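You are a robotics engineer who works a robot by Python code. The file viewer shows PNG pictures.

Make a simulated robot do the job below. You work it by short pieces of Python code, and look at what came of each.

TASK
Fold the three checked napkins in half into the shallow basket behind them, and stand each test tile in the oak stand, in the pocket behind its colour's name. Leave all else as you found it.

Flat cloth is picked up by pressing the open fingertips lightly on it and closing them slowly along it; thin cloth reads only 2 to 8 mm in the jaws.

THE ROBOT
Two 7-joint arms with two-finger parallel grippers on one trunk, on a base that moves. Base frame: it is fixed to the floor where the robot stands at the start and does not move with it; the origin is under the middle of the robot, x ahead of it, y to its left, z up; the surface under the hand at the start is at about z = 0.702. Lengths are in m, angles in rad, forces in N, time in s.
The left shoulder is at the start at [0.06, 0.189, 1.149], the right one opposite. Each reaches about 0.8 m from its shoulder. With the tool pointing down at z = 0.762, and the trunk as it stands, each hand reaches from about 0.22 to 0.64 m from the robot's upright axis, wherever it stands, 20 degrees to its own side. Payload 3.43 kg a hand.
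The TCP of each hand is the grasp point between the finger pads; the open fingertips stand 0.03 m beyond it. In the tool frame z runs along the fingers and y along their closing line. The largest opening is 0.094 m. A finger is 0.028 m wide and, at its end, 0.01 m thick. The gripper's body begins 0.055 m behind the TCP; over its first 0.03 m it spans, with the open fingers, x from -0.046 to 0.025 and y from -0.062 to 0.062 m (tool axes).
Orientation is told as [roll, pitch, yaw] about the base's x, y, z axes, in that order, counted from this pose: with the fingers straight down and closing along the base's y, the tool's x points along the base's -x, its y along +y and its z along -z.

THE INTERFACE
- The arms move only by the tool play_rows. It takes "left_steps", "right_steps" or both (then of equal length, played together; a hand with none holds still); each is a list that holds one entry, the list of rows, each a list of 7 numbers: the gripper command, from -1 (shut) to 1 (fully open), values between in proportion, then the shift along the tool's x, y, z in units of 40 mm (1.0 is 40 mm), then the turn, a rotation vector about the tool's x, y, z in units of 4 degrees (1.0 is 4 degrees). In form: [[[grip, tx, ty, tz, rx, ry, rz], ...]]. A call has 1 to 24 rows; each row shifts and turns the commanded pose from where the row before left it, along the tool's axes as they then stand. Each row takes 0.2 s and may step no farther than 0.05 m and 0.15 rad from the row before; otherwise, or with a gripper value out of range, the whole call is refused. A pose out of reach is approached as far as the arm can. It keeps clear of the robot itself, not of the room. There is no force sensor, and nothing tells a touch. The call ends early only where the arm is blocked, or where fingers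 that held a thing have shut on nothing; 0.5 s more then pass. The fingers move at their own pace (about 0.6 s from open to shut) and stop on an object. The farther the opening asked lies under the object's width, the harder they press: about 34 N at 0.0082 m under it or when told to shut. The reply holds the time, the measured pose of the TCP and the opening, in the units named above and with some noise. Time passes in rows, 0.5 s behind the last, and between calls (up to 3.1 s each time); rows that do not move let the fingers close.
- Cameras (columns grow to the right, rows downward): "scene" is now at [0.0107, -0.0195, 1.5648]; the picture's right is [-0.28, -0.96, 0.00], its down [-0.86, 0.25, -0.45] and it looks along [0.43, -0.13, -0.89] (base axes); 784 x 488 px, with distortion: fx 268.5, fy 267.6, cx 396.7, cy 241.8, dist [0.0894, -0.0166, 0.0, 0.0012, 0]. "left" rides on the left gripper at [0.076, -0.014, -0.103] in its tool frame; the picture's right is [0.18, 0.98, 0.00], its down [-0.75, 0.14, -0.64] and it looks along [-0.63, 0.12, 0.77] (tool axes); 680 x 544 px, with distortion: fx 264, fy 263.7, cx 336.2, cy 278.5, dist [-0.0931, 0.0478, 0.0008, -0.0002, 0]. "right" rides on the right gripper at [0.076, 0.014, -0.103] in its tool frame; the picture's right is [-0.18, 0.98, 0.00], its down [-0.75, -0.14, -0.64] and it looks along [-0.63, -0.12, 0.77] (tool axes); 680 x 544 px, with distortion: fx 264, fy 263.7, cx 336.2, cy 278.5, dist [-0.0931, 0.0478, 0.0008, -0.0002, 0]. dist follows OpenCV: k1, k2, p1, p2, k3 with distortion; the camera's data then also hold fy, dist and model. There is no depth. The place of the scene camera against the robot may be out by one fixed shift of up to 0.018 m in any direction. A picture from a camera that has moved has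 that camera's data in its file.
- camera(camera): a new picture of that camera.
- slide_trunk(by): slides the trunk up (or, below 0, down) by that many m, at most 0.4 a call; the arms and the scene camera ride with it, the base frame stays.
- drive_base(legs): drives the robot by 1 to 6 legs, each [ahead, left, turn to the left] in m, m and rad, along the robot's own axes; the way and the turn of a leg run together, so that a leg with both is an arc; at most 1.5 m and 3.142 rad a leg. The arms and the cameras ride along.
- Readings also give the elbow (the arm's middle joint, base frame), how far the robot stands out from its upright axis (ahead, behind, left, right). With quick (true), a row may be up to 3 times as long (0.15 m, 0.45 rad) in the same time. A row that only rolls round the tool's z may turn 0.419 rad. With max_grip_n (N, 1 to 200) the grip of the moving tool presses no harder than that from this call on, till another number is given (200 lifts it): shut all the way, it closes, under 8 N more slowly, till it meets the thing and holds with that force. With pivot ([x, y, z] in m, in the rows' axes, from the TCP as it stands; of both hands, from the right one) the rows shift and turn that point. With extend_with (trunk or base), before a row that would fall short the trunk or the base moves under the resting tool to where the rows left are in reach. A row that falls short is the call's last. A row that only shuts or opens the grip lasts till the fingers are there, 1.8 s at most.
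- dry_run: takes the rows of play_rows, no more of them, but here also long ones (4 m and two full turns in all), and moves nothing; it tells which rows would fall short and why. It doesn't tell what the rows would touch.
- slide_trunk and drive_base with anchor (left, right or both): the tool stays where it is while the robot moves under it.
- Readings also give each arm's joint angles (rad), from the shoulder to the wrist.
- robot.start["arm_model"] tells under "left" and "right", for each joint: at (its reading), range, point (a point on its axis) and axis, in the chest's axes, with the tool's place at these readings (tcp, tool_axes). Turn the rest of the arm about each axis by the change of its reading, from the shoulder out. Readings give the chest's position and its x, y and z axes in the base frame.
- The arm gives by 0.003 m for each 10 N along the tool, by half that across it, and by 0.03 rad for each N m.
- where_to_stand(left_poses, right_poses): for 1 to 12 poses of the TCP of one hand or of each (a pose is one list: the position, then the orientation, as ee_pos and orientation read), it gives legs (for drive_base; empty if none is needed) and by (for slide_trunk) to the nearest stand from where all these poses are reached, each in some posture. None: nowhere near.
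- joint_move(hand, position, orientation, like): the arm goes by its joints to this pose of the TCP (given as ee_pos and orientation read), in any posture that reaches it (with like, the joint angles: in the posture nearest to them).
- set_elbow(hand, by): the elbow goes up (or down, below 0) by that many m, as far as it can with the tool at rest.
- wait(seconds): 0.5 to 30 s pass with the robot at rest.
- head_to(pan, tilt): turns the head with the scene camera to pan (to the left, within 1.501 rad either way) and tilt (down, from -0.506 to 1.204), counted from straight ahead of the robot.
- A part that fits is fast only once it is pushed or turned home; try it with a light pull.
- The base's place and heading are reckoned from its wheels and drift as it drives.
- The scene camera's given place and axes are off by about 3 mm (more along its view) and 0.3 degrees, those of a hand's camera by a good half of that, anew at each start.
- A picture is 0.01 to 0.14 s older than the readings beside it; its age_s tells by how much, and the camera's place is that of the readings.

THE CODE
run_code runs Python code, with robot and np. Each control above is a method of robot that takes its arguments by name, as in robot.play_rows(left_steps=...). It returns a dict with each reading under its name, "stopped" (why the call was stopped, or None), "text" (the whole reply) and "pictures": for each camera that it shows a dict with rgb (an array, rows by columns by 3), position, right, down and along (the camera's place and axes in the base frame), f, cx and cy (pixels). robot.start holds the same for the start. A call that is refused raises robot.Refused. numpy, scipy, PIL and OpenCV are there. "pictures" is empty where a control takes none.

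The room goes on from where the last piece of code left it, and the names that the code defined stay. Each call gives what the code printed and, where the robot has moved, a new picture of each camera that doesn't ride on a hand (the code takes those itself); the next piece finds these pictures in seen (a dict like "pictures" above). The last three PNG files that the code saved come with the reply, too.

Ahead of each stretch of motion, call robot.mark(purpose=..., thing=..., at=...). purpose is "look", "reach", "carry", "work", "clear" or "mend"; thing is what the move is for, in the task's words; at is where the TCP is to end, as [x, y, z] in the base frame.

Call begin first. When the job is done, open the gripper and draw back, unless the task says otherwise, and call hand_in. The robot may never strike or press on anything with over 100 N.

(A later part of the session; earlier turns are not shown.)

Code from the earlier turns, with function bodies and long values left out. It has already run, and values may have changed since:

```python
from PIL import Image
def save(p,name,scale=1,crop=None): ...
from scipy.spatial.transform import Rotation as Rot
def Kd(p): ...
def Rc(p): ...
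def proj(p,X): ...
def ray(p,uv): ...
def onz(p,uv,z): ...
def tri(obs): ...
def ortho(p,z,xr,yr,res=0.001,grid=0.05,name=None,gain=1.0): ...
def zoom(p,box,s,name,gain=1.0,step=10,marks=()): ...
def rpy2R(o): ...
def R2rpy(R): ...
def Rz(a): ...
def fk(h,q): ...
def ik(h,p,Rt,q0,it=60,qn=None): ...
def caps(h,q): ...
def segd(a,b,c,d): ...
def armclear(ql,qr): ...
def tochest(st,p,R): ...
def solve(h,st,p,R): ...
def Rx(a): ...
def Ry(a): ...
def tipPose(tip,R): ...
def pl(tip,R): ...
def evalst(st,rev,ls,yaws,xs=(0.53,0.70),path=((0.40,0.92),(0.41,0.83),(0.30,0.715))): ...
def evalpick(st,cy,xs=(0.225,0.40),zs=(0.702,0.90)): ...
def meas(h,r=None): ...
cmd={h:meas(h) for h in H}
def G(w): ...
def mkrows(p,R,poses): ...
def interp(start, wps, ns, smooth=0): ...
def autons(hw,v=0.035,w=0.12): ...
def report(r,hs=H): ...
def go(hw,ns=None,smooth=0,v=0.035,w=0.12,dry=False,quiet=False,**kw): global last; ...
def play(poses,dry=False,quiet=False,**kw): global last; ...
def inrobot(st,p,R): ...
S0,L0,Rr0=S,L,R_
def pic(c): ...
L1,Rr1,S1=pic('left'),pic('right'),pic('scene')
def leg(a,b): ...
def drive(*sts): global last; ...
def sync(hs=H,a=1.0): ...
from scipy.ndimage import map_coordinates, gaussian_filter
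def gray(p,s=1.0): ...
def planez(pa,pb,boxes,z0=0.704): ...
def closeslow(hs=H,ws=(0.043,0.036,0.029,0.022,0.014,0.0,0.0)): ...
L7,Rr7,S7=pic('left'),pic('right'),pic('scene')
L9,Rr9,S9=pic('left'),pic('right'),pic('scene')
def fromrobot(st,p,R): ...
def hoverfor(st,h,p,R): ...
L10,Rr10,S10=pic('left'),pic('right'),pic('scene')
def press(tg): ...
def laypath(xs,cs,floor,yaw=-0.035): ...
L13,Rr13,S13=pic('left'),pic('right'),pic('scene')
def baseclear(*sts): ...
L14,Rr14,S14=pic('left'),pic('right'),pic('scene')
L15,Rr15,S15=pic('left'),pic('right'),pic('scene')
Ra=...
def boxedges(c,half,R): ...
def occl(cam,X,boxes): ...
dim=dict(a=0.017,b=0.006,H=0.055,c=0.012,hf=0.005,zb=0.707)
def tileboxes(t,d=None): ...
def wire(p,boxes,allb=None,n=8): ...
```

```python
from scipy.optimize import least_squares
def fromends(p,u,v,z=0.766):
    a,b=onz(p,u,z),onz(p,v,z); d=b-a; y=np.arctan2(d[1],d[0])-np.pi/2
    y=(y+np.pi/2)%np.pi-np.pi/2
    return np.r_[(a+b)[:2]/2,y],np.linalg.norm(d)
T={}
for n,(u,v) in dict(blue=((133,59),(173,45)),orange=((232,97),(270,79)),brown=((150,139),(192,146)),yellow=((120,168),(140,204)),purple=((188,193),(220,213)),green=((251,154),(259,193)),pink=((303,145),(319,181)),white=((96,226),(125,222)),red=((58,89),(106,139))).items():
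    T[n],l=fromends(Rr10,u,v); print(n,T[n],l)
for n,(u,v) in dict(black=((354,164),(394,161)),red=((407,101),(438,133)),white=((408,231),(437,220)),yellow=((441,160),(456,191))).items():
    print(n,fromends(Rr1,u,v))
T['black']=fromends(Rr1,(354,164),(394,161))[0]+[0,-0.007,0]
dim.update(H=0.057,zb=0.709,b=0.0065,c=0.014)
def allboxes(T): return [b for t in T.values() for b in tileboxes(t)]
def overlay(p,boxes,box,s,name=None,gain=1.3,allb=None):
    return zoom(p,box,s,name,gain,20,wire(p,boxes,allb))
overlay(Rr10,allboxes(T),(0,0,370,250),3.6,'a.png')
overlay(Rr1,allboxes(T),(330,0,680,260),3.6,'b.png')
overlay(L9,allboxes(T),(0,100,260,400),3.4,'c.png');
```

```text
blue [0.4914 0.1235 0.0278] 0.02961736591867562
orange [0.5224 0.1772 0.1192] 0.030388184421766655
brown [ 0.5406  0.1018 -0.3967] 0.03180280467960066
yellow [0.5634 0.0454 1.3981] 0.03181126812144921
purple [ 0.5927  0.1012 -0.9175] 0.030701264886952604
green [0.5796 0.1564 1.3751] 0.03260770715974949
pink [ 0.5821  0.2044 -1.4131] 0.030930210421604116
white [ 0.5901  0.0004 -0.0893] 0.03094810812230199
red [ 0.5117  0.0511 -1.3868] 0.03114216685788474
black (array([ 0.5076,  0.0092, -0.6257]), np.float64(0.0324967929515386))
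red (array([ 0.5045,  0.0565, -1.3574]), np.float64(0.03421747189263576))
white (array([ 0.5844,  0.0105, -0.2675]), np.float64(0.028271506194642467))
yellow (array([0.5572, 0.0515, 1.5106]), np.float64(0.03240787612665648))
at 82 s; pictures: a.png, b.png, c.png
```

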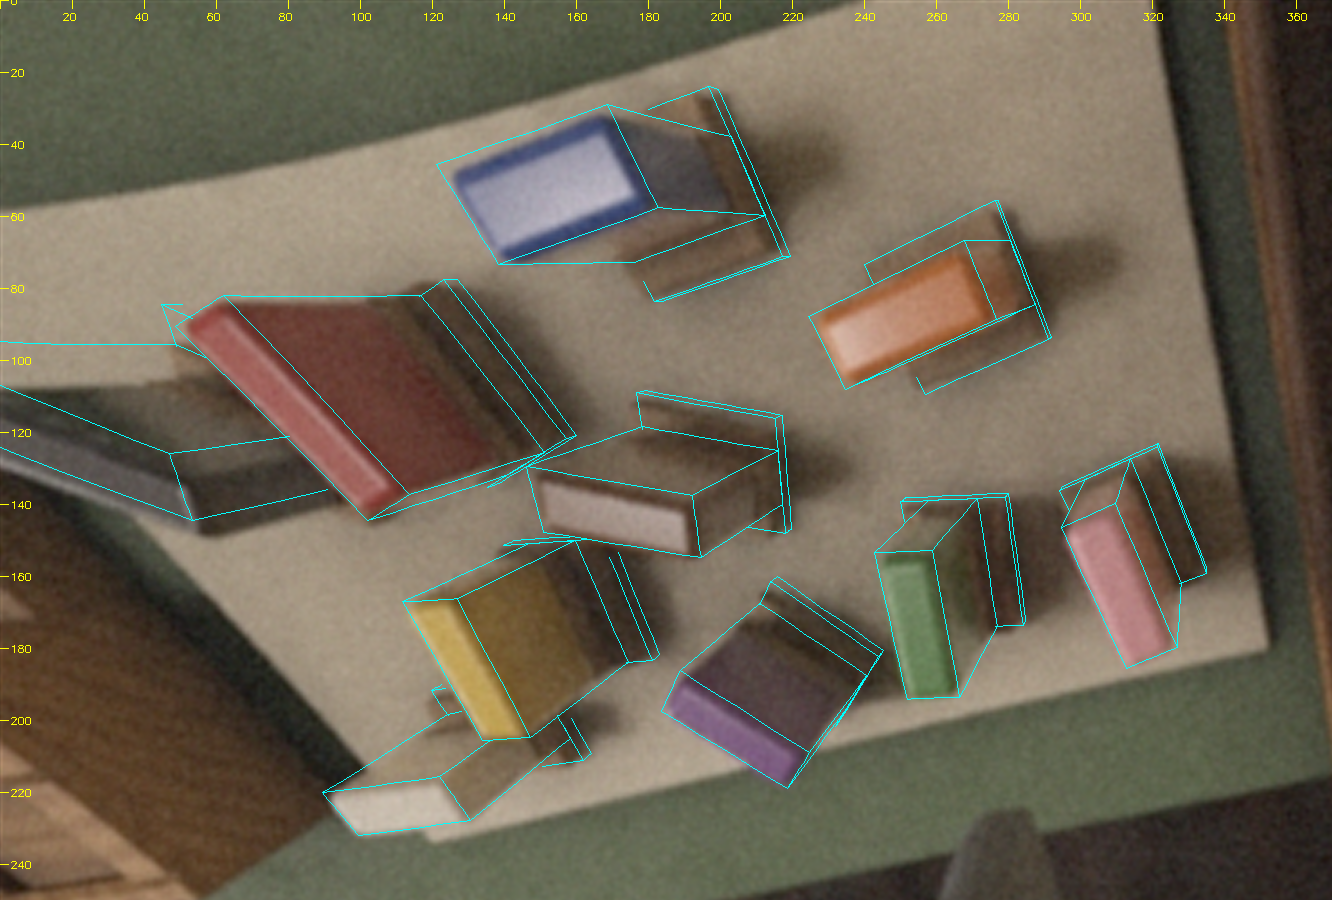

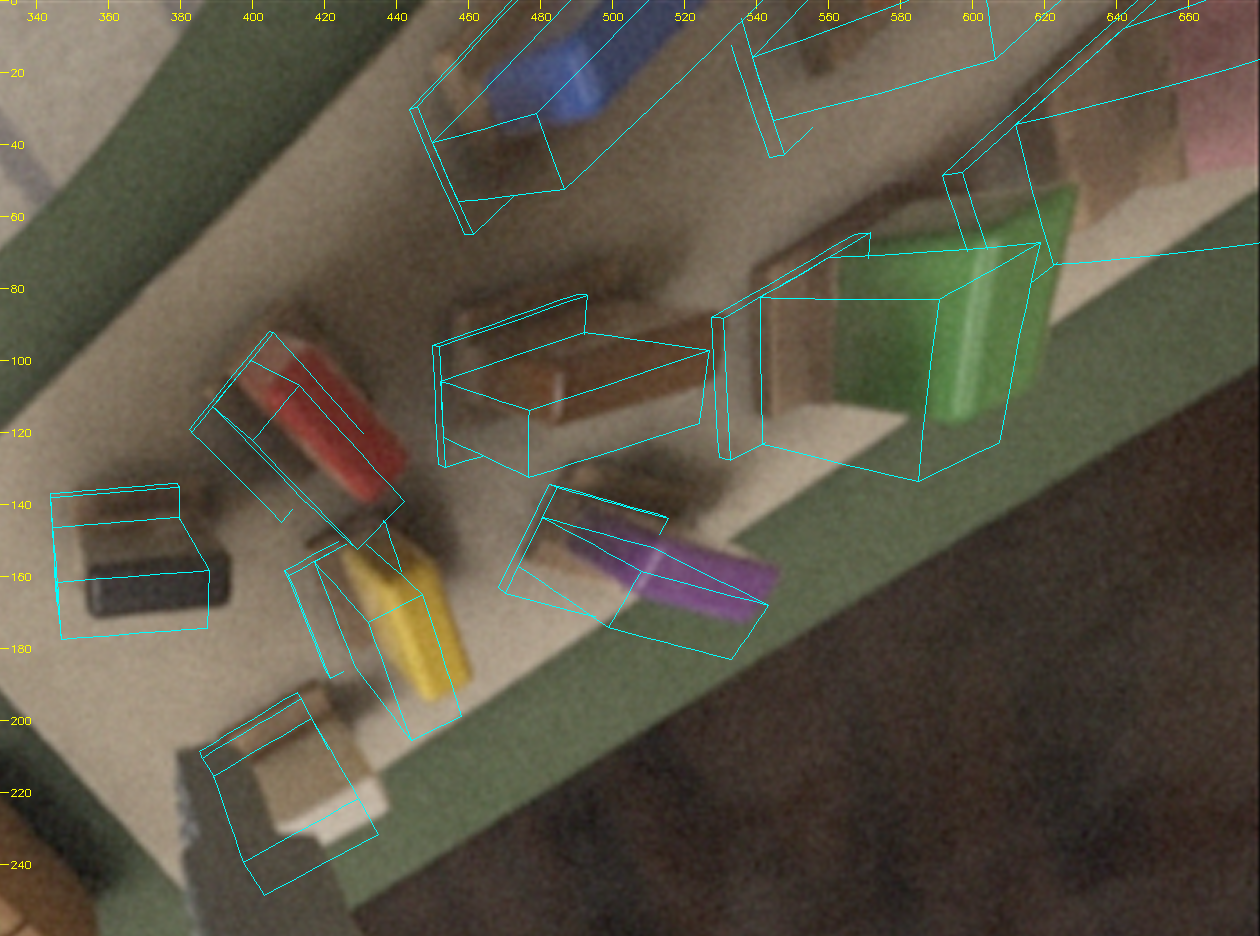

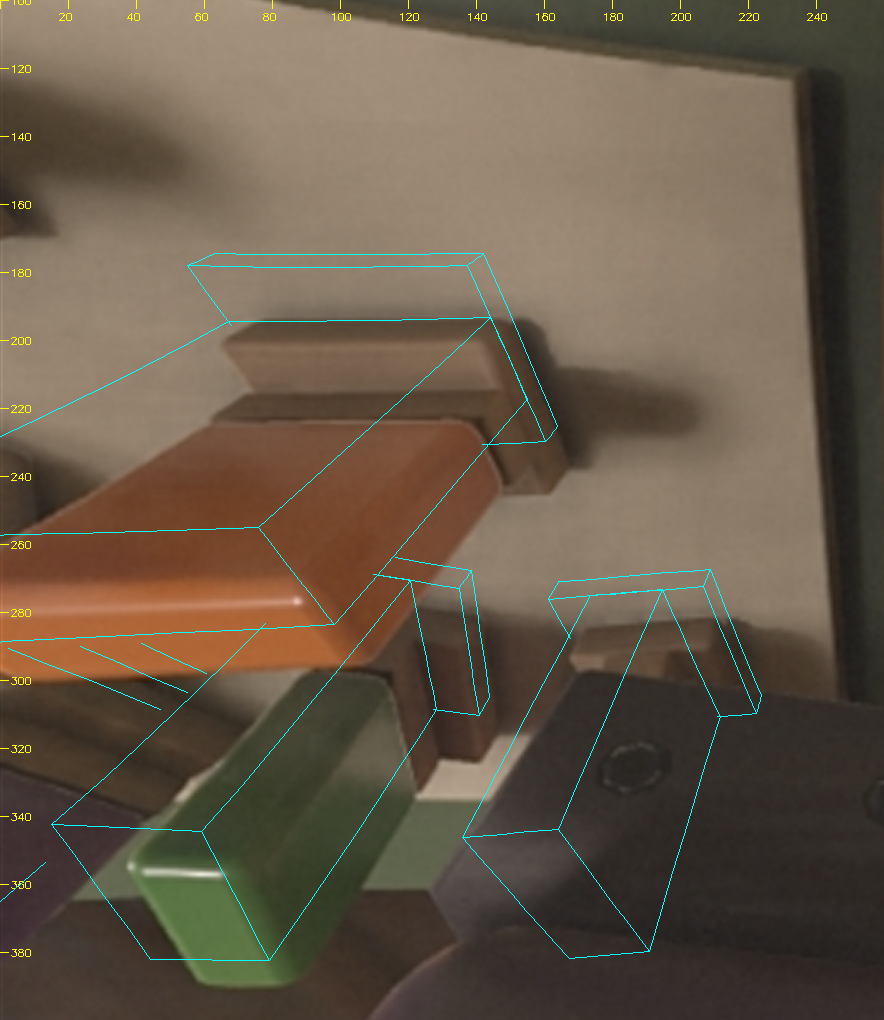

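```python
def shifted(p,v,c0=np.array([0.55,0.05,0.72])):
    # camera pose corrected by a small rigid motion v=(dx,dy,dz,rx,ry,rz)
    M=Rot.from_rotvec(v[3:6]).as_matrix(); q=dict(p)
    q['position']=M@(p['position']-c0)+c0+v[:3]
    for k in ('right','down','along'): q[k]=M@p[k]
    return q
def gripmask(p,name,opening):
    # boxes for own fingers/body in the world
    cam={'left':([0.076,-0.014,-0.103],[[0.18,0.98,0],[-0.75,0.14,-0.64],[-0.63,0.12,0.77]]),'right':([0.076,0.014,-0.103],[[-0.18,0.98,0],[-0.75,-0.14,-0.64],[-0.63,-0.12,0.77]])}[name]
    u,s,vt=np.linalg.svd(np.array(cam[1])); Rt=Rc(p).T@(u@vt); t=p['position']-Rt@np.array(cam[0])
    B=[(t+Rt@np.array([-0.01,0,-0.10]),np.array([0.04,0.058,0.048]),Rt)]
    for s_ in (-1,1): B.append((t+Rt@np.array([0,s_*(opening/2+0.009),-0.012]),np.array([0.017,0.0105,0.044]),Rt))
    return B
def edgesamples(p,boxes,occ,step=0.004,trim=0.003):
    out=[];cam=p['position']
    for bi,bx in enumerate(boxes):
        for ei,(a,b,n1,n2) in enumerate(boxedges(*bx)):
            f1=n1@(cam-a)>0;f2=n2@(cam-a)>0; l=np.linalg.norm(b-a)
            if (f1 or f2) and l>2*trim+0.001:
                s=np.linspace(trim/l,1-trim/l,max(2,int(l/step))); X=a+(b-a)*s[:,None]
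                ok=~occl(cam,X,boxes+occ)
                for si in s[ok]: out.append((bi,ei,si,1.0 if f1!=f2 else 0.4))
    return out
def smimg(p,s=0.9): return gaussian_filter(np.asarray(p['rgb']).astype(float),(s,s,0))
def findedges(img,uv,nrm,rad):
    ts=np.arange(-rad-1,rad+1.01,0.5); Q=uv[:,None,:]+nrm[:,None,:]*ts[None,:,None]; tg_=nrm[:,::-1]*[1,-1]
    V=0
    for o in (-1.2,0,1.2):
        Qo=Q+o*tg_[:,None,:]
        V=V+np.stack([map_coordinates(img[...,c],[Qo[...,1],Qo[...,0]],order=1,mode='nearest') for c in range(3)],-1)/3
    g=np.linalg.norm(V[:,2:]-V[:,:-2],axis=-1); t=ts[1:-1]
    sc=g*np.exp(-0.5*(t/(rad*0.8))**2)
    pk=np.zeros_like(g,bool); pk[:,1:-1]=(g[:,1:-1]>=g[:,:-2])&(g[:,1:-1]>=g[:,2:])
    i=np.clip((sc*pk).argmax(1),1,len(t)-2); k=np.arange(len(i))
    a,b,c=g[k,i-1],g[k,i],g[k,i+1]; off=np.clip(0.5*(a-c)/np.minimum(a-2*b+c,-1e-6),-1,1)*0.5
    w=np.clip(b/8,0,1)*pk[k,i]*((uv[:,0]>4)&(uv[:,0]<img.shape[1]-5)&(uv[:,1]>4)&(uv[:,1]<img.shape[0]-5))
    return uv+nrm*(t[i]+off)[:,None],w
UE=boxedges(np.zeros(3),np.ones(3),np.eye(3)); UA=np.array([e[0] for e in UE]); UB=np.array([e[1] for e in UE])
def epts(boxes,sm,ds=0):
    sm=np.array(sm); bi=sm[:,0].astype(int); ei=sm[:,1].astype(int); s=sm[:,2:3]+ds
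    C=np.array([b[0] for b in boxes])[bi];Hh=np.array([b[1] for b in boxes])[bi];RR=np.array([b[2] for b in boxes])[bi]
    return C+np.einsum('nij,nj->ni',RR,(UA[ei]+(UB[ei]-UA[ei])*s)*Hh)
def edgefit(x0,model,views,prior,rads=(5,4,3,2.5,2),verbose=True,step=0.004):
    # model(x)->(list of boxes per view, list of cams); views: [(pic,occluders)]
    x=np.array(x0,float); imgs=[smimg(v[0]) for v in views]
    for rad in rads:
        bs,cams=model(x); data=[]
        for B,c,v,im in zip(bs,cams,views,imgs):
            sm=edgesamples(c,B,v[1](c) if callable(v[1]) else v[1],step)
            if not sm: data.append(None); continue
            uv=proj(c,epts(B,sm)); d=proj(c,epts(B,sm,0.01))-uv; ok=(uv[:,0]>-1e3)&(np.linalg.norm(d,axis=1)>1e-6)
            sm=[s for s,o in zip(sm,ok) if o]; uv=uv[ok]; d=d[ok]
            if not sm: data.append(None); continue
            d/=np.linalg.norm(d,axis=1)[:,None]; n=d[:,::-1]*[1,-1]
            q,w=findedges(im,uv,n,rad); data.append((np.array(sm),q,n,w*np.array(sm)[:,3]))
        def f(x):
            bs,cams=model(x); r=[]
            for B,c,dt in zip(bs,cams,data):
                if dt is None: continue
                e=((proj(c,epts(B,dt[0]))-dt[1])*dt[2]).sum(1)
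                r.append(dt[3]*np.sign(e)*np.sqrt(np.log1p((e/0.8)**2)))
            r.append(prior(x)); return np.concatenate(r)
        s=least_squares(f,x,x_scale=0.001,max_nfev=6); x=s.x
    if verbose: print('rms',np.sqrt(np.mean(s.fun**2)),len(s.fun))
    return x
names=list(T)
VW=[(Rr15,'right',0.002,[0.002,-0.005]),(Rr10,'right',0.05,[0,0]),(Rr7,'right',0.002,[0,0]),(Rr13,'right',0.05,[0,0]),(Rr1,'right',0.05,[0.007,-0.006]),(L9,'left',0.002,[-0.007,-0.002]),(L10,'left',0.05,[-0.008,-0.002]),(L0,'left',0.094,[-0.003,-0.007])]
dk=['a','b','H','c','hf','zb']
dim.update(a=0.016,b=0.0055,c=0.0125,hf=0.007)
x0=np.r_[[dim[k] for k in dk],np.concatenate([T[n] for n in names]),np.concatenate([np.r_[v[3],0,0,0,0] for v in VW])]
def model(x):
    d=dict(zip(dk,x[:6])); B=[b for t in x[6:36].reshape(-1,3) for b in tileboxes(t,d)]
    return [B]*len(VW),[shifted(v[0],c) for v,c in zip(VW,x[36:].reshape(-1,6))]
sig=np.r_[np.full(6,0.005),np.tile([0.01,0.01,0.2],10),np.tile([0.004,0.004,0.001,0.003,0.003,0.01],len(VW))]
sig[42:48]=[0.0003,0.0003,0.0005,0.002,0.002,0.002]
import time;t0=time.time()
xf=edgefit(x0,model,[(v[0],(lambda c,v=v:gripmask(c,v[1],v[2]))) for v in VW],lambda x:(x-x0)/sig,rads=(6,5,4,3,2.5,2))
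print(time.time()-t0,dict(zip(dk,np.round(xf[:6],4))));print(dict(zip(names,np.round(xf[6:36].reshape(-1,3),4).tolist())));print(xf[36:].reshape(-1,6))
bs,cams=model(xf)
overlay(cams[1],bs[0],(0,0,370,250),3.6,'a.png')
overlay(cams[4],bs[0],(330,0,680,260),3.6,'b.png')
overlay(cams[5],bs[0],(0,100,260,400),3.4,'c.png');
```

```text
rms 0.49171588786688575 6261
8.23121953010559 {'a': np.float64(0.0163), 'b': np.float64(0.0056), 'H': np.float64(0.0544), 'c': np.float64(0.0129), 'hf': np.float64(0.0087), 'zb': np.float64(0.7117)}
{'blue': [0.4915, 0.1229, 0.0496], 'orange': [0.5223, 0.1769, 0.0832], 'brown': [0.5409, 0.1009, -0.46], 'yellow': [0.5632, 0.0448, 1.4061], 'purple': [0.5934, 0.0999, -0.9515], 'green': [0.58, 0.1559, 1.3744], 'pink': [0.5828, 0.2039, -1.4137], 'white': [0.5909, 0.0, -0.1166], 'red': [0.5113, 0.0501, -1.3856], 'black': [0.5093, 0.0054, -0.4863]}
[[ 0.0017 -0.0039  0.0006  0.0008 -0.0007 -0.0046]
 [ 0.      0.     -0.0002 -0.0007 -0.0002  0.0012]
 [ 0.0009  0.0007 -0.0016  0.0007  0.0005  0.0005]
 [ 0.0008 -0.0004 -0.0002 -0.001  -0.0013 -0.0003]
 [ 0.0051 -0.007   0.0007  0.0012 -0.0019 -0.0098]
 [-0.0073 -0.0027  0.0002 -0.0002  0.0006 -0.0029]
 [-0.0091 -0.0015  0.0009  0.0007  0.0045 -0.0012]
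 [-0.0047 -0.0081 -0.     -0.0026  0.0031 -0.0111]]
at 82 s; pictures: a.png, b.png, c.png
```

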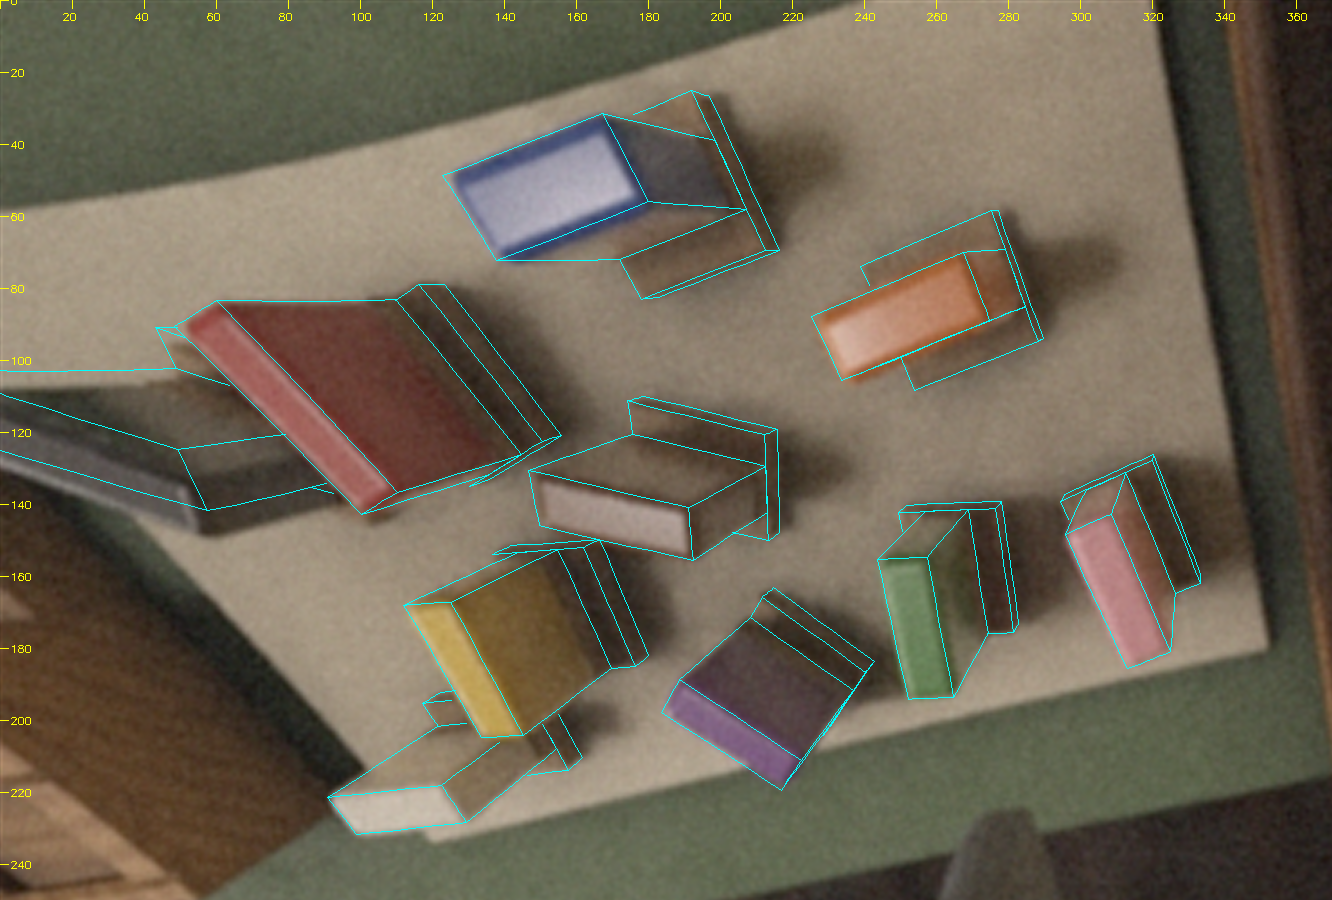

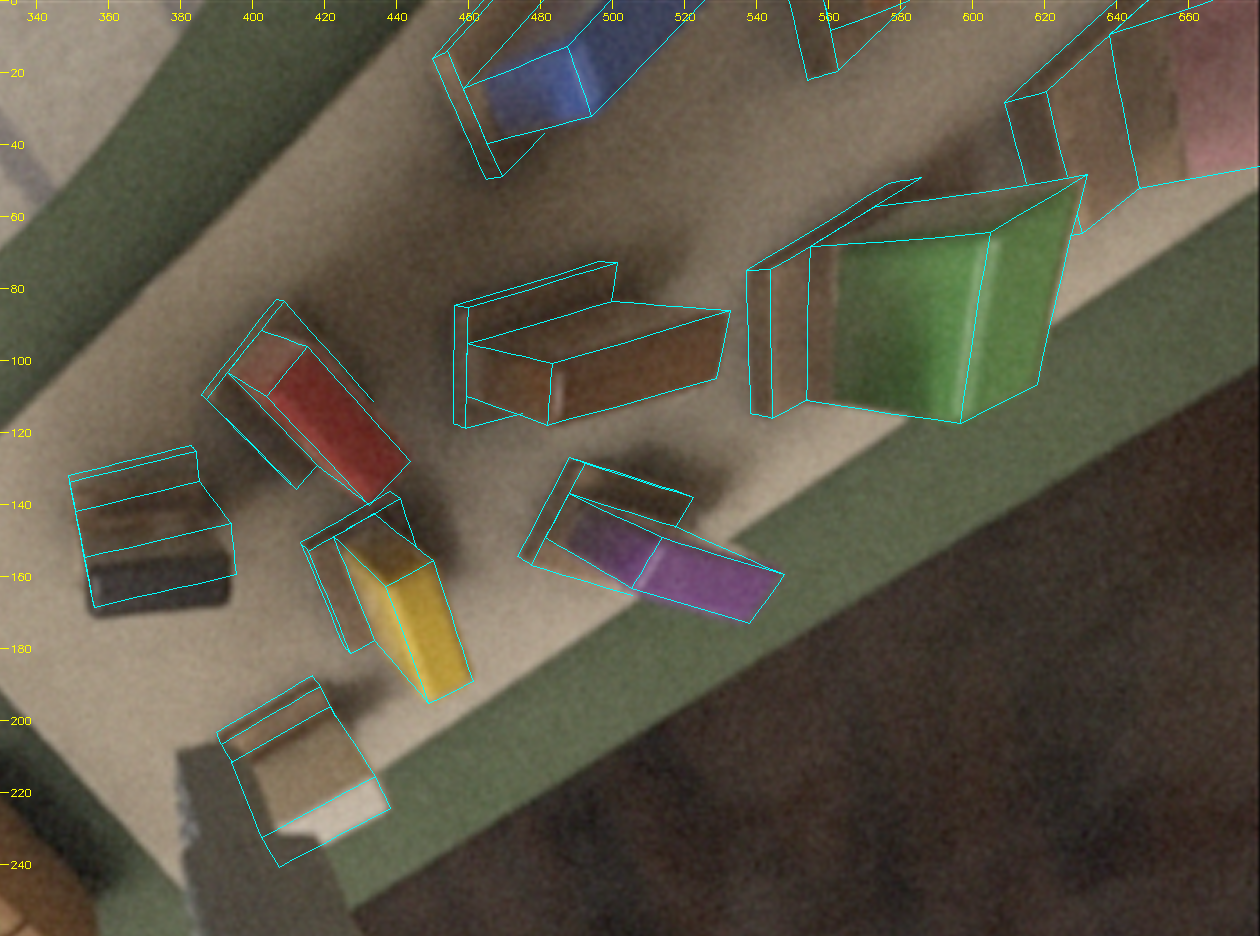

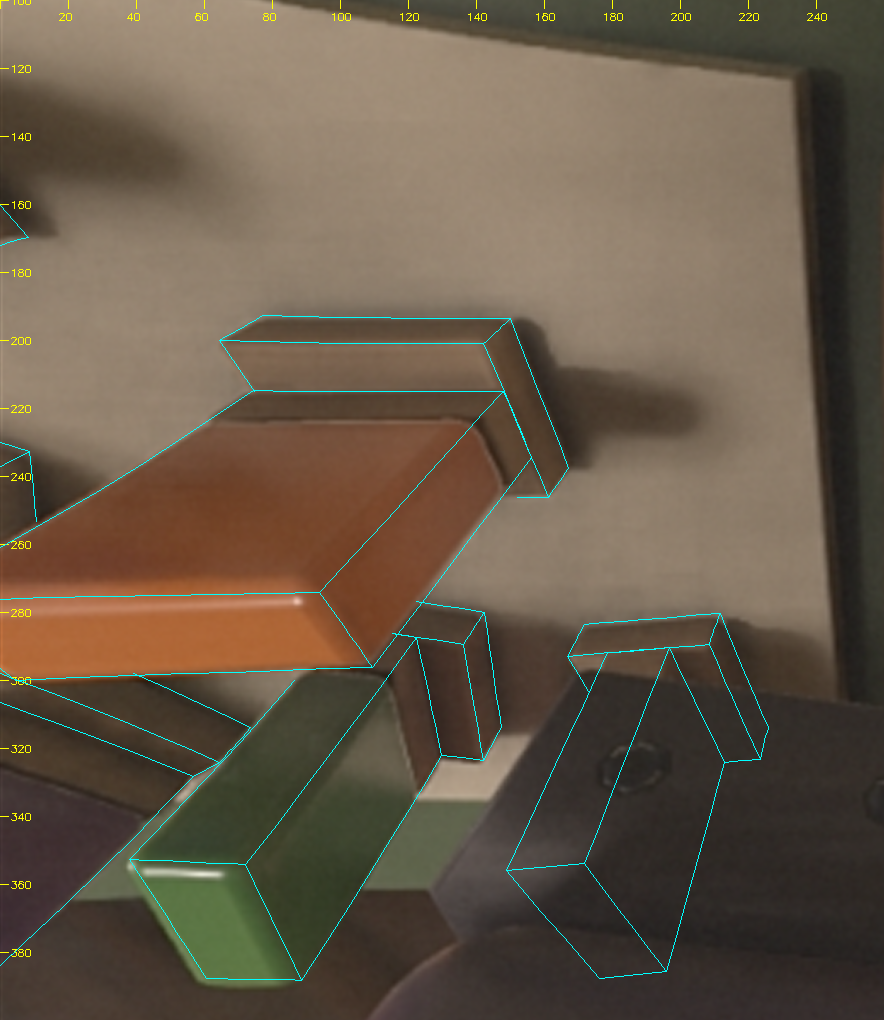

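```python
dim.update(dict(zip(dk,xf[:6]))); T=dict(zip(names,xf[6:36].reshape(-1,3).copy()))
T['black']=np.array([0.5125,0.0025,-0.63])
x0[:]=xf; x0[33:36]=T['black']
xf=edgefit(x0,model,[(v[0],(lambda c,v=v:gripmask(c,v[1],v[2]))) for v in VW],lambda x:(x-x0)/sig,rads=(3,2.5,2))
dim.update(dict(zip(dk,xf[:6]))); T=dict(zip(names,xf[6:36].reshape(-1,3).copy())); print(dim,T['black'])
bs,cams=model(xf); cRr1,cL0=cams[4],cams[7]
zoom(L0,(0,80,180,260),6,'a.png',1.3)
zoom(Rr1,(130,150,380,350),5,'b.png',1.5)
zoom(Rr0,(160,200,420,340),5,'c.png',1.5);
```

```text
rms 0.47927325740626187 6288
{'a': np.float64(0.01627712032819005), 'b': np.float64(0.005616678396330734), 'H': np.float64(0.05450877486061514), 'c': np.float64(0.012854090834188075), 'hf': np.float64(0.008811308317476323), 'zb': np.float64(0.7114629311816575)} [ 0.5127  0.0019 -0.5992]
at 82 s; pictures: a.png, b.png, c.png
```

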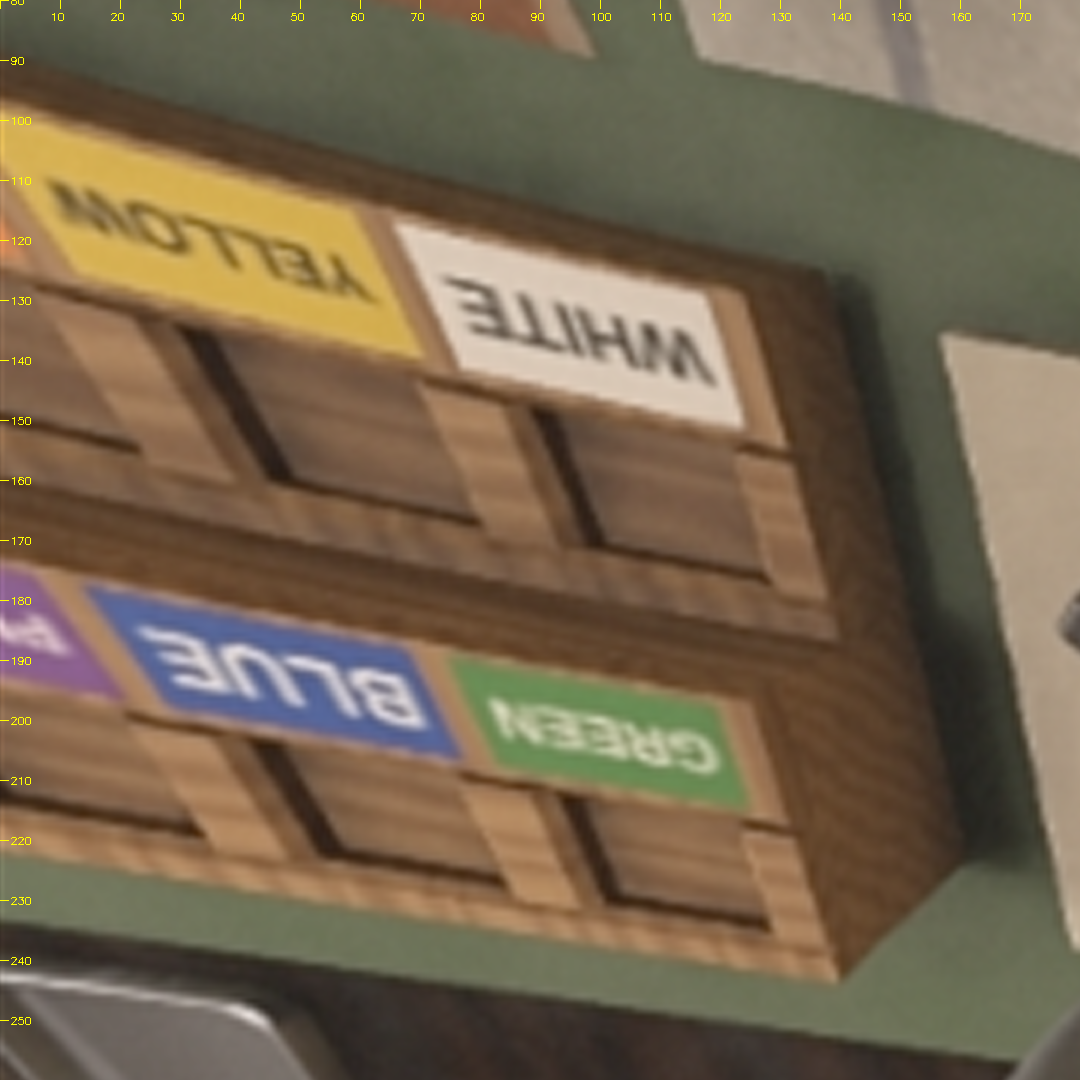

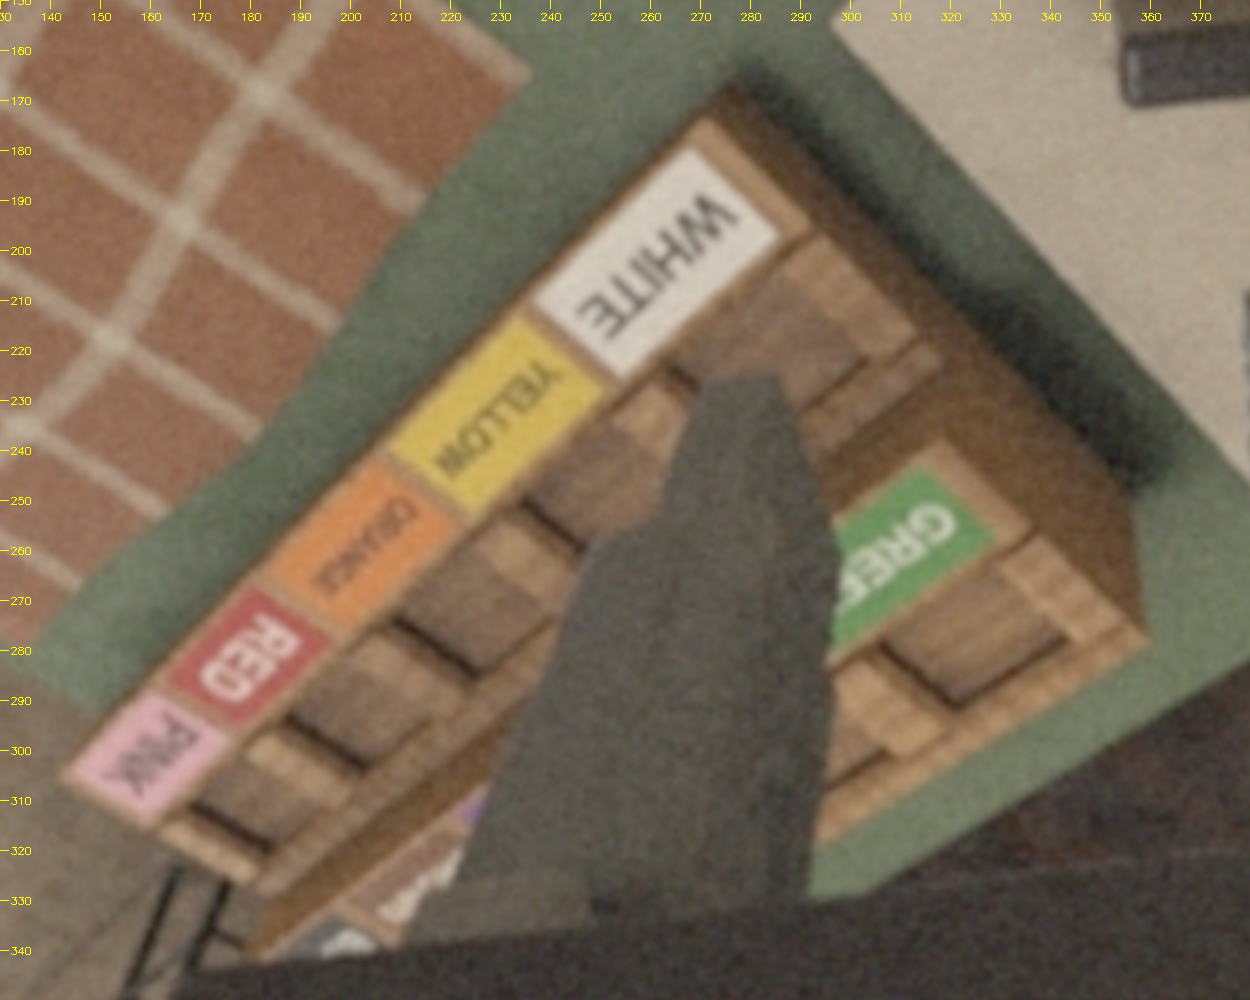

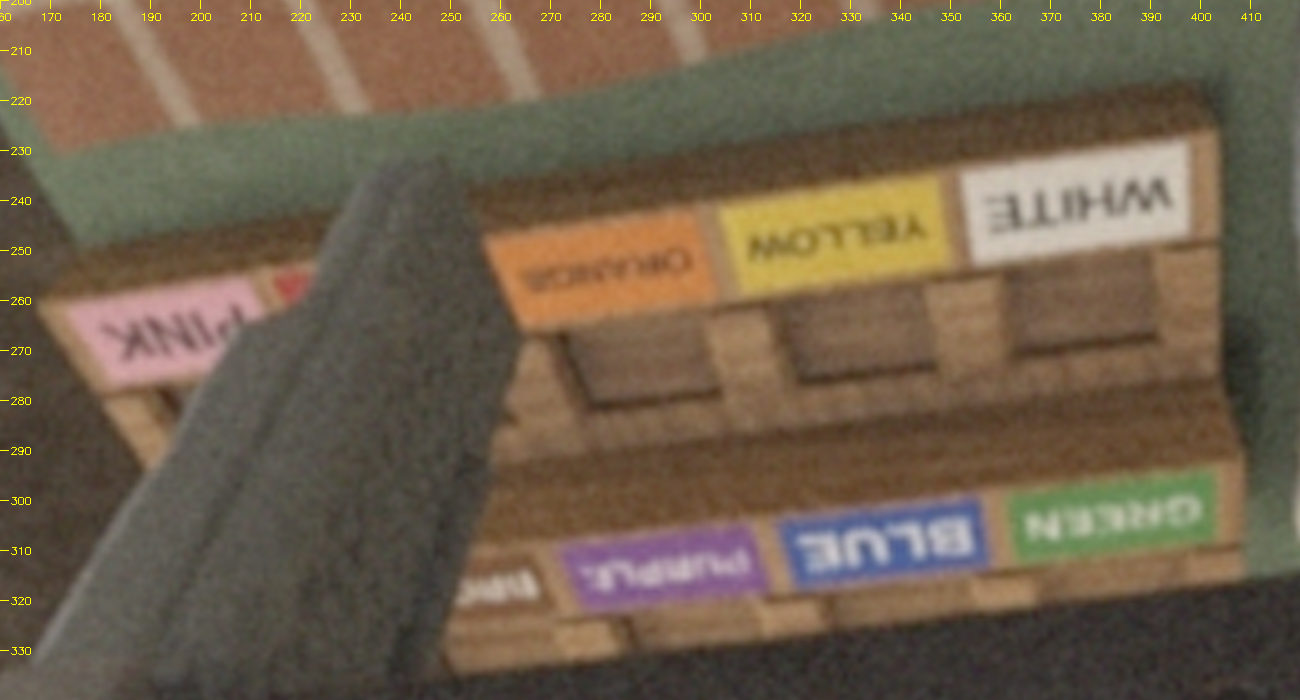

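```python
cRr0=shifted(Rr0,xf[36:].reshape(-1,6)[4])
def t3(n,*o): 
    X,e=tri(list(o)); print(n,X,e); return X
t3('white near-left',(cL0,(117.7,128)),(cRr1,(267.5,179.5)),(cRr0,(397.3,227.5)))
t3('white far-left',(cL0,(124.2,151.5)),(cRr1,(286,197)),(cRr0,(398,246.7)))
t3('white near-right',(cL0,(65.5,116.7)),(cRr1,(236.3,210)),(cRr0,(351.8,234)))
t3('white far-right',(cL0,(77,141)),(cRr1,(254,226.3)),(cRr0,(354,252.7)))
t3('green near-left',(cL0,(118.5,196.5)),(cRr1,(314,242.5)),(cRr0,(402.8,293.8)))
t3('green far-left',(cL0,(125,214.7)),(cRr1,(329.5,258)),(cRr0,(403,308)))
t3('stand far-left top',(cL0,(139.5,243.7)),(cRr1,(359.5,278.5)))
t3('pink near right',(cRr1,(145,304.5)),(cRr0,(172,260.5)))
zl,zu=0.722,0.752
ims=[ortho(c,zl,(0.44,0.56),(-0.39,-0.05),0.00025,0.01,gain=1.4) for c in (cL0,cRr1,cRr0)]
Image.fromarray(np.vstack(ims)).save('a.png')
```

```text
white near-left [ 0.4657 -0.0878  0.7308] [array([-0.4,  0.4]), array([ 0.1, -1.6]), array([-0.6,  0.6])]
white far-left [ 0.4904 -0.088   0.7318] [array([-0.,  0.]), array([-0. , -0.7]), array([-0.3,  0.5])]
white near-right [ 0.4648 -0.138   0.7311] [array([-0.5, -0.4]), array([ 0.3, -0.9]), array([-0.4,  0.8])]
white far-right [ 0.4895 -0.1392  0.7311] [array([-0.7,  0.3]), array([ 0.3, -1.2]), array([-0.4,  0.3])]
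green near-left [ 0.5356 -0.0897  0.7634] [array([0.3, 0.3]), array([-0.4, -0.6]), array([-0.2,  0.4])]
green far-left [ 0.56   -0.0902  0.7634] [array([-0.1, -0. ]), array([ 0.1, -0.8]), array([-0.3,  0.6])]
stand far-left top [ 0.6047 -0.0853  0.7621] [array([-0. , -0.1]), array([0.1, 0.1])]
pink near right [ 0.4602 -0.3634  0.7291] [array([ 0.1, -0.9]), array([-0.5,  1. ])]
at 82 s; pictures: a.png
```

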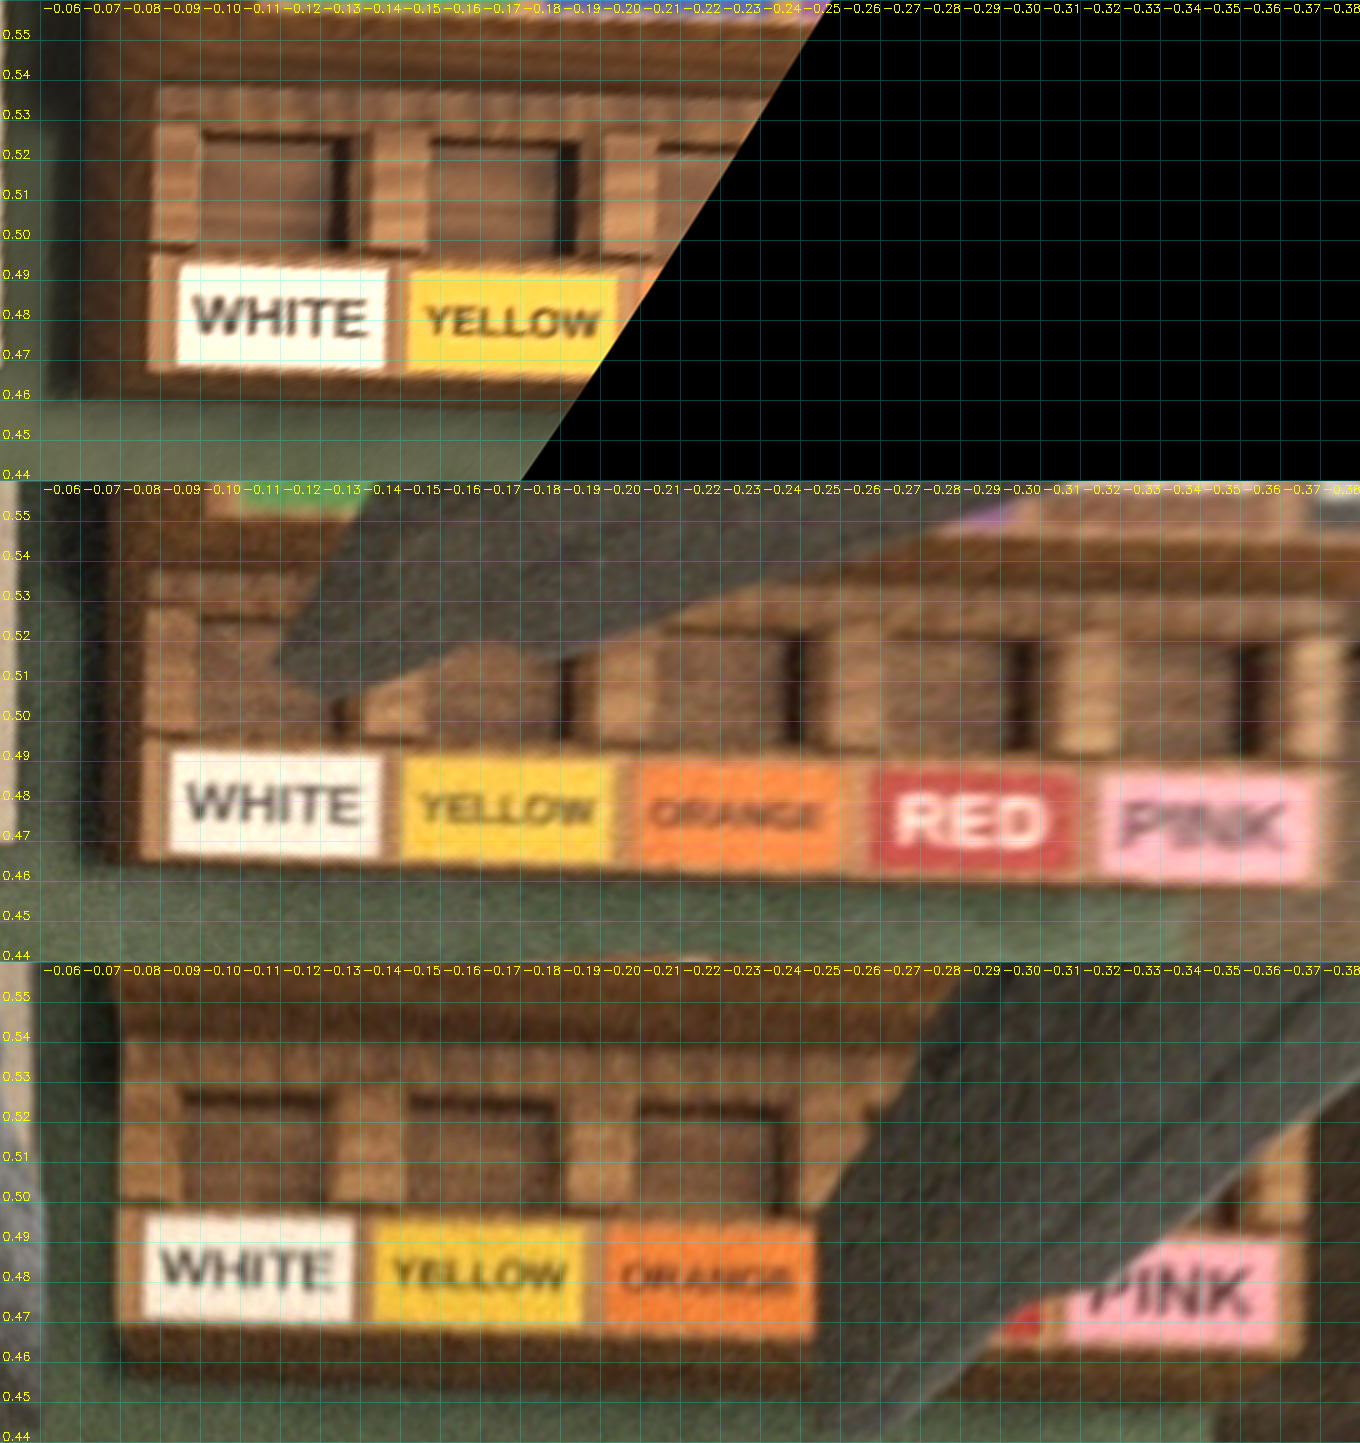

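```python
ims=[ortho(c,0.731,(0.455,0.545),(-0.24,-0.07),0.00025,0.01,gain=1.5) for c in (cL0,cRr1,cRr0)]
ims2=[ortho(c,0.763,(0.525,0.615),(-0.24,-0.07),0.00025,0.01,gain=1.5) for c in (cL0,cRr1,cRr0)]
Image.fromarray(np.hstack([np.vstack(ims),np.vstack(ims2)])).save('a.png')
```

```text
Traceback (most recent call last):
  File "code47", line 4, in <module>
    Image.fromarray(np.hstack([np.vstack(ims),np.vstack(ims2)])).save('a.png')
                    ~~~~~~~~~^^^^^^^^^^^^^^^^^^^^^^^^^^^^^^^^^^
ValueError: all the input array dimensions except for the concatenation axis must match exactly, but along dimension 0, the array at index 0 has size 1083 and the array at index 1 has size 1080
at 82 s; pictures: none, as the robot has not moved
```

```python
Image.fromarray(np.hstack([np.vstack([i[:360] for i in ims]),np.vstack([i[:360] for i in ims2])])).save('a.png')
```

```text
at 82 s; pictures: a.png
```

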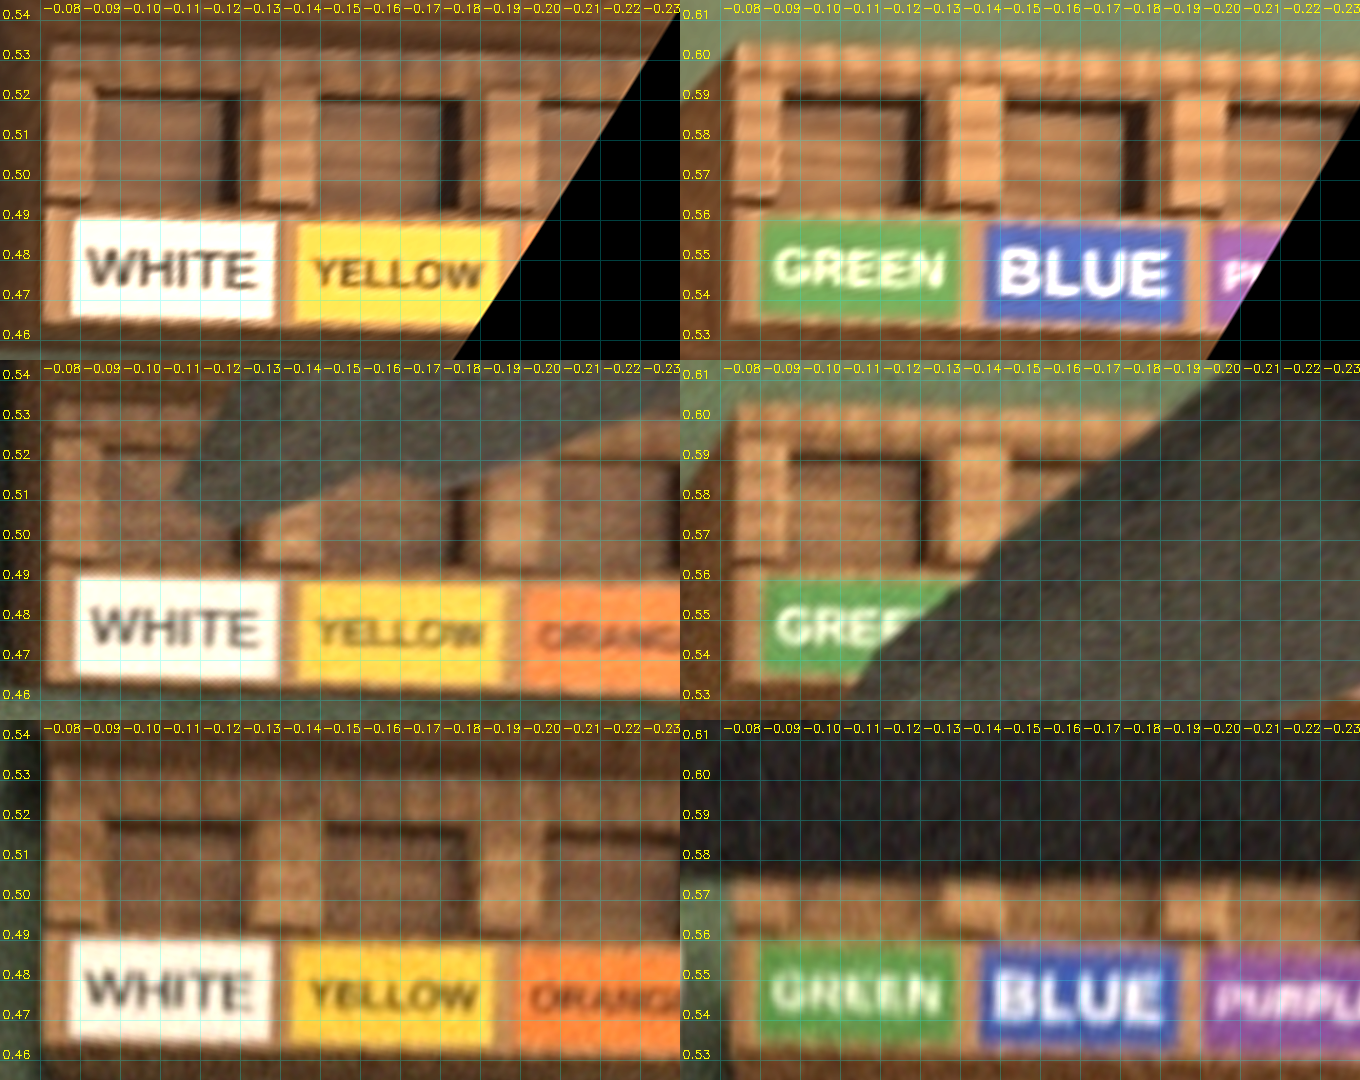

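```python
pR,RR=meas('right'); print('cam in tool',RR.T@(Ra['position']-pR),Rc(Ra)@RR)
CAMT=RR.T@(Ra['position']-pR); CAMR=Rc(Ra)@RR
def toolpose(p): 
    Rt=Rc(p).T@CAMR; return p['position']-Rt@CAMT,Rt
ims=[]
for p,op in ((Rr15,0.002),(Rr14,0.05),(Rr0,0.094)):
    t,Rt=toolpose(p)
    B=[(t+Rt@np.array([0,s_*(op/2+0.005),0.02]),np.array([0.014,0.005,0.01]),Rt) for s_ in (-1,1)]
    ims.append(overlay(p,B,(200,180,470,290),5,None,1.7))
Image.fromarray(np.vstack(ims)).save('a.png')
# present odometry frame = frame of Rr15
v15=xf[36:].reshape(-1,6)[0]; c0=np.array([0.55,0.05,0.72])
def tonow(X): return Rot.from_rotvec(v15[3:]).as_matrix().T@(np.array(X,float)-c0-v15[:3])+c0
Tn={n:np.r_[tonow([t[0],t[1],0.74])[:2],t[2]-v15[5]] for n,t in T.items()}
stand=np.r_[tonow([0.508,-0.1135,0.731]),-0.02-v15[5]]   # white pocket's middle, top z, yaw
slots={n:(i//5,i%5) for i,n in enumerate('white yellow orange red pink green blue purple brown black'.split())}
PITCH=0.056;TIER=0.0700;RISE=0.032
def pocket(n,s=None):
    s=stand if s is None else s; r,c=slots[n]
    return s[:3]+Rz(s[3])@np.array([TIER*r,-PITCH*c,RISE*r])
def pickyaw(n):
    y=Tn[n][2]-np.pi/2
    while y<-2.3: y+=np.pi
    return y
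order='pink red orange yellow white black brown purple blue green'.split()
park=(np.array([0.36,0.33,0.89]),rpy2R([0,0,0]),G(0.094))
print(stand)
for n in order:
    Rk=rpy2R([0,0,pickyaw(n)]);Rs=rpy2R([0,0,stand[3]-np.pi/2]);pk=pocket(n)
    wl=[(cmd['left'][0]+[0,0,0.1],cmd['left'][1],0)]+[park]*7
    wr=[(cmd['right'][0]+[0,0,0.1],cmd['right'][1],0),(np.r_[0.6,0.1,0.86],rpy2R([0,0,-0.5]),0),(np.r_[Tn[n][:2],0.83],Rk,0),(np.r_[Tn[n][:2],0.774],Rk,0),(np.r_[Tn[n][:2],0.86],Rk,0),(np.r_[pk[:2],0.865],Rs,0),(pk+[0,0,0.053],Rs,0),(np.r_[pk[:2],0.865],Rs,0)]
    print(n,Tn[n],round(pickyaw(n),2),pk,end=' ')
    go({'left':wl,'right':wr},ns=[1]*8,dry=True)
```

```text
cam in tool [ 0.076   0.0145 -0.1021] [[-0.1829  0.9831  0.0007]
 [-0.754  -0.1398 -0.6418]
 [-0.6309 -0.1179  0.7669]]
[ 0.5071 -0.11    0.7303 -0.0152]
pink [ 0.5804  0.2078 -1.4111] 0.16 [ 0.5037 -0.3339  0.7303] dry 8 every row is in reach
red [ 0.5096  0.0537 -1.3827] 0.19 [ 0.5045 -0.2779  0.7303] dry 8 every row is in reach
orange [0.52   0.1805 0.0884] -1.48 [ 0.5054 -0.2219  0.7303] dry 8 every row is in reach
yellow [0.5616 0.0485 1.4108] -0.16 [ 0.5062 -0.166   0.7303] dry 8 every row is in reach
white [ 0.5895  0.0037 -0.111 ] -1.68 [ 0.5071 -0.11    0.7303] dry 8 every row is in reach
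black [ 0.5112  0.0055 -0.5943] -2.17 [ 0.5736 -0.335   0.7623] dry 8 every row is in reach
brown [ 0.539   0.1046 -0.4549] -2.03 [ 0.5745 -0.279   0.7623] dry 8 every row is in reach
purple [ 0.5915  0.1038 -0.9455] 0.63 [ 0.5753 -0.223   0.7623] dry 8 every row is in reach
blue [0.4895 0.1265 0.0521] -1.52 [ 0.5762 -0.167   0.7623] dry 8 every row is in reach
green [0.5778 0.1598 1.3772] -0.19 [ 0.577  -0.111   0.7623] dry 8 every row is in reach
at 82 s; pictures: scene, a.png
```

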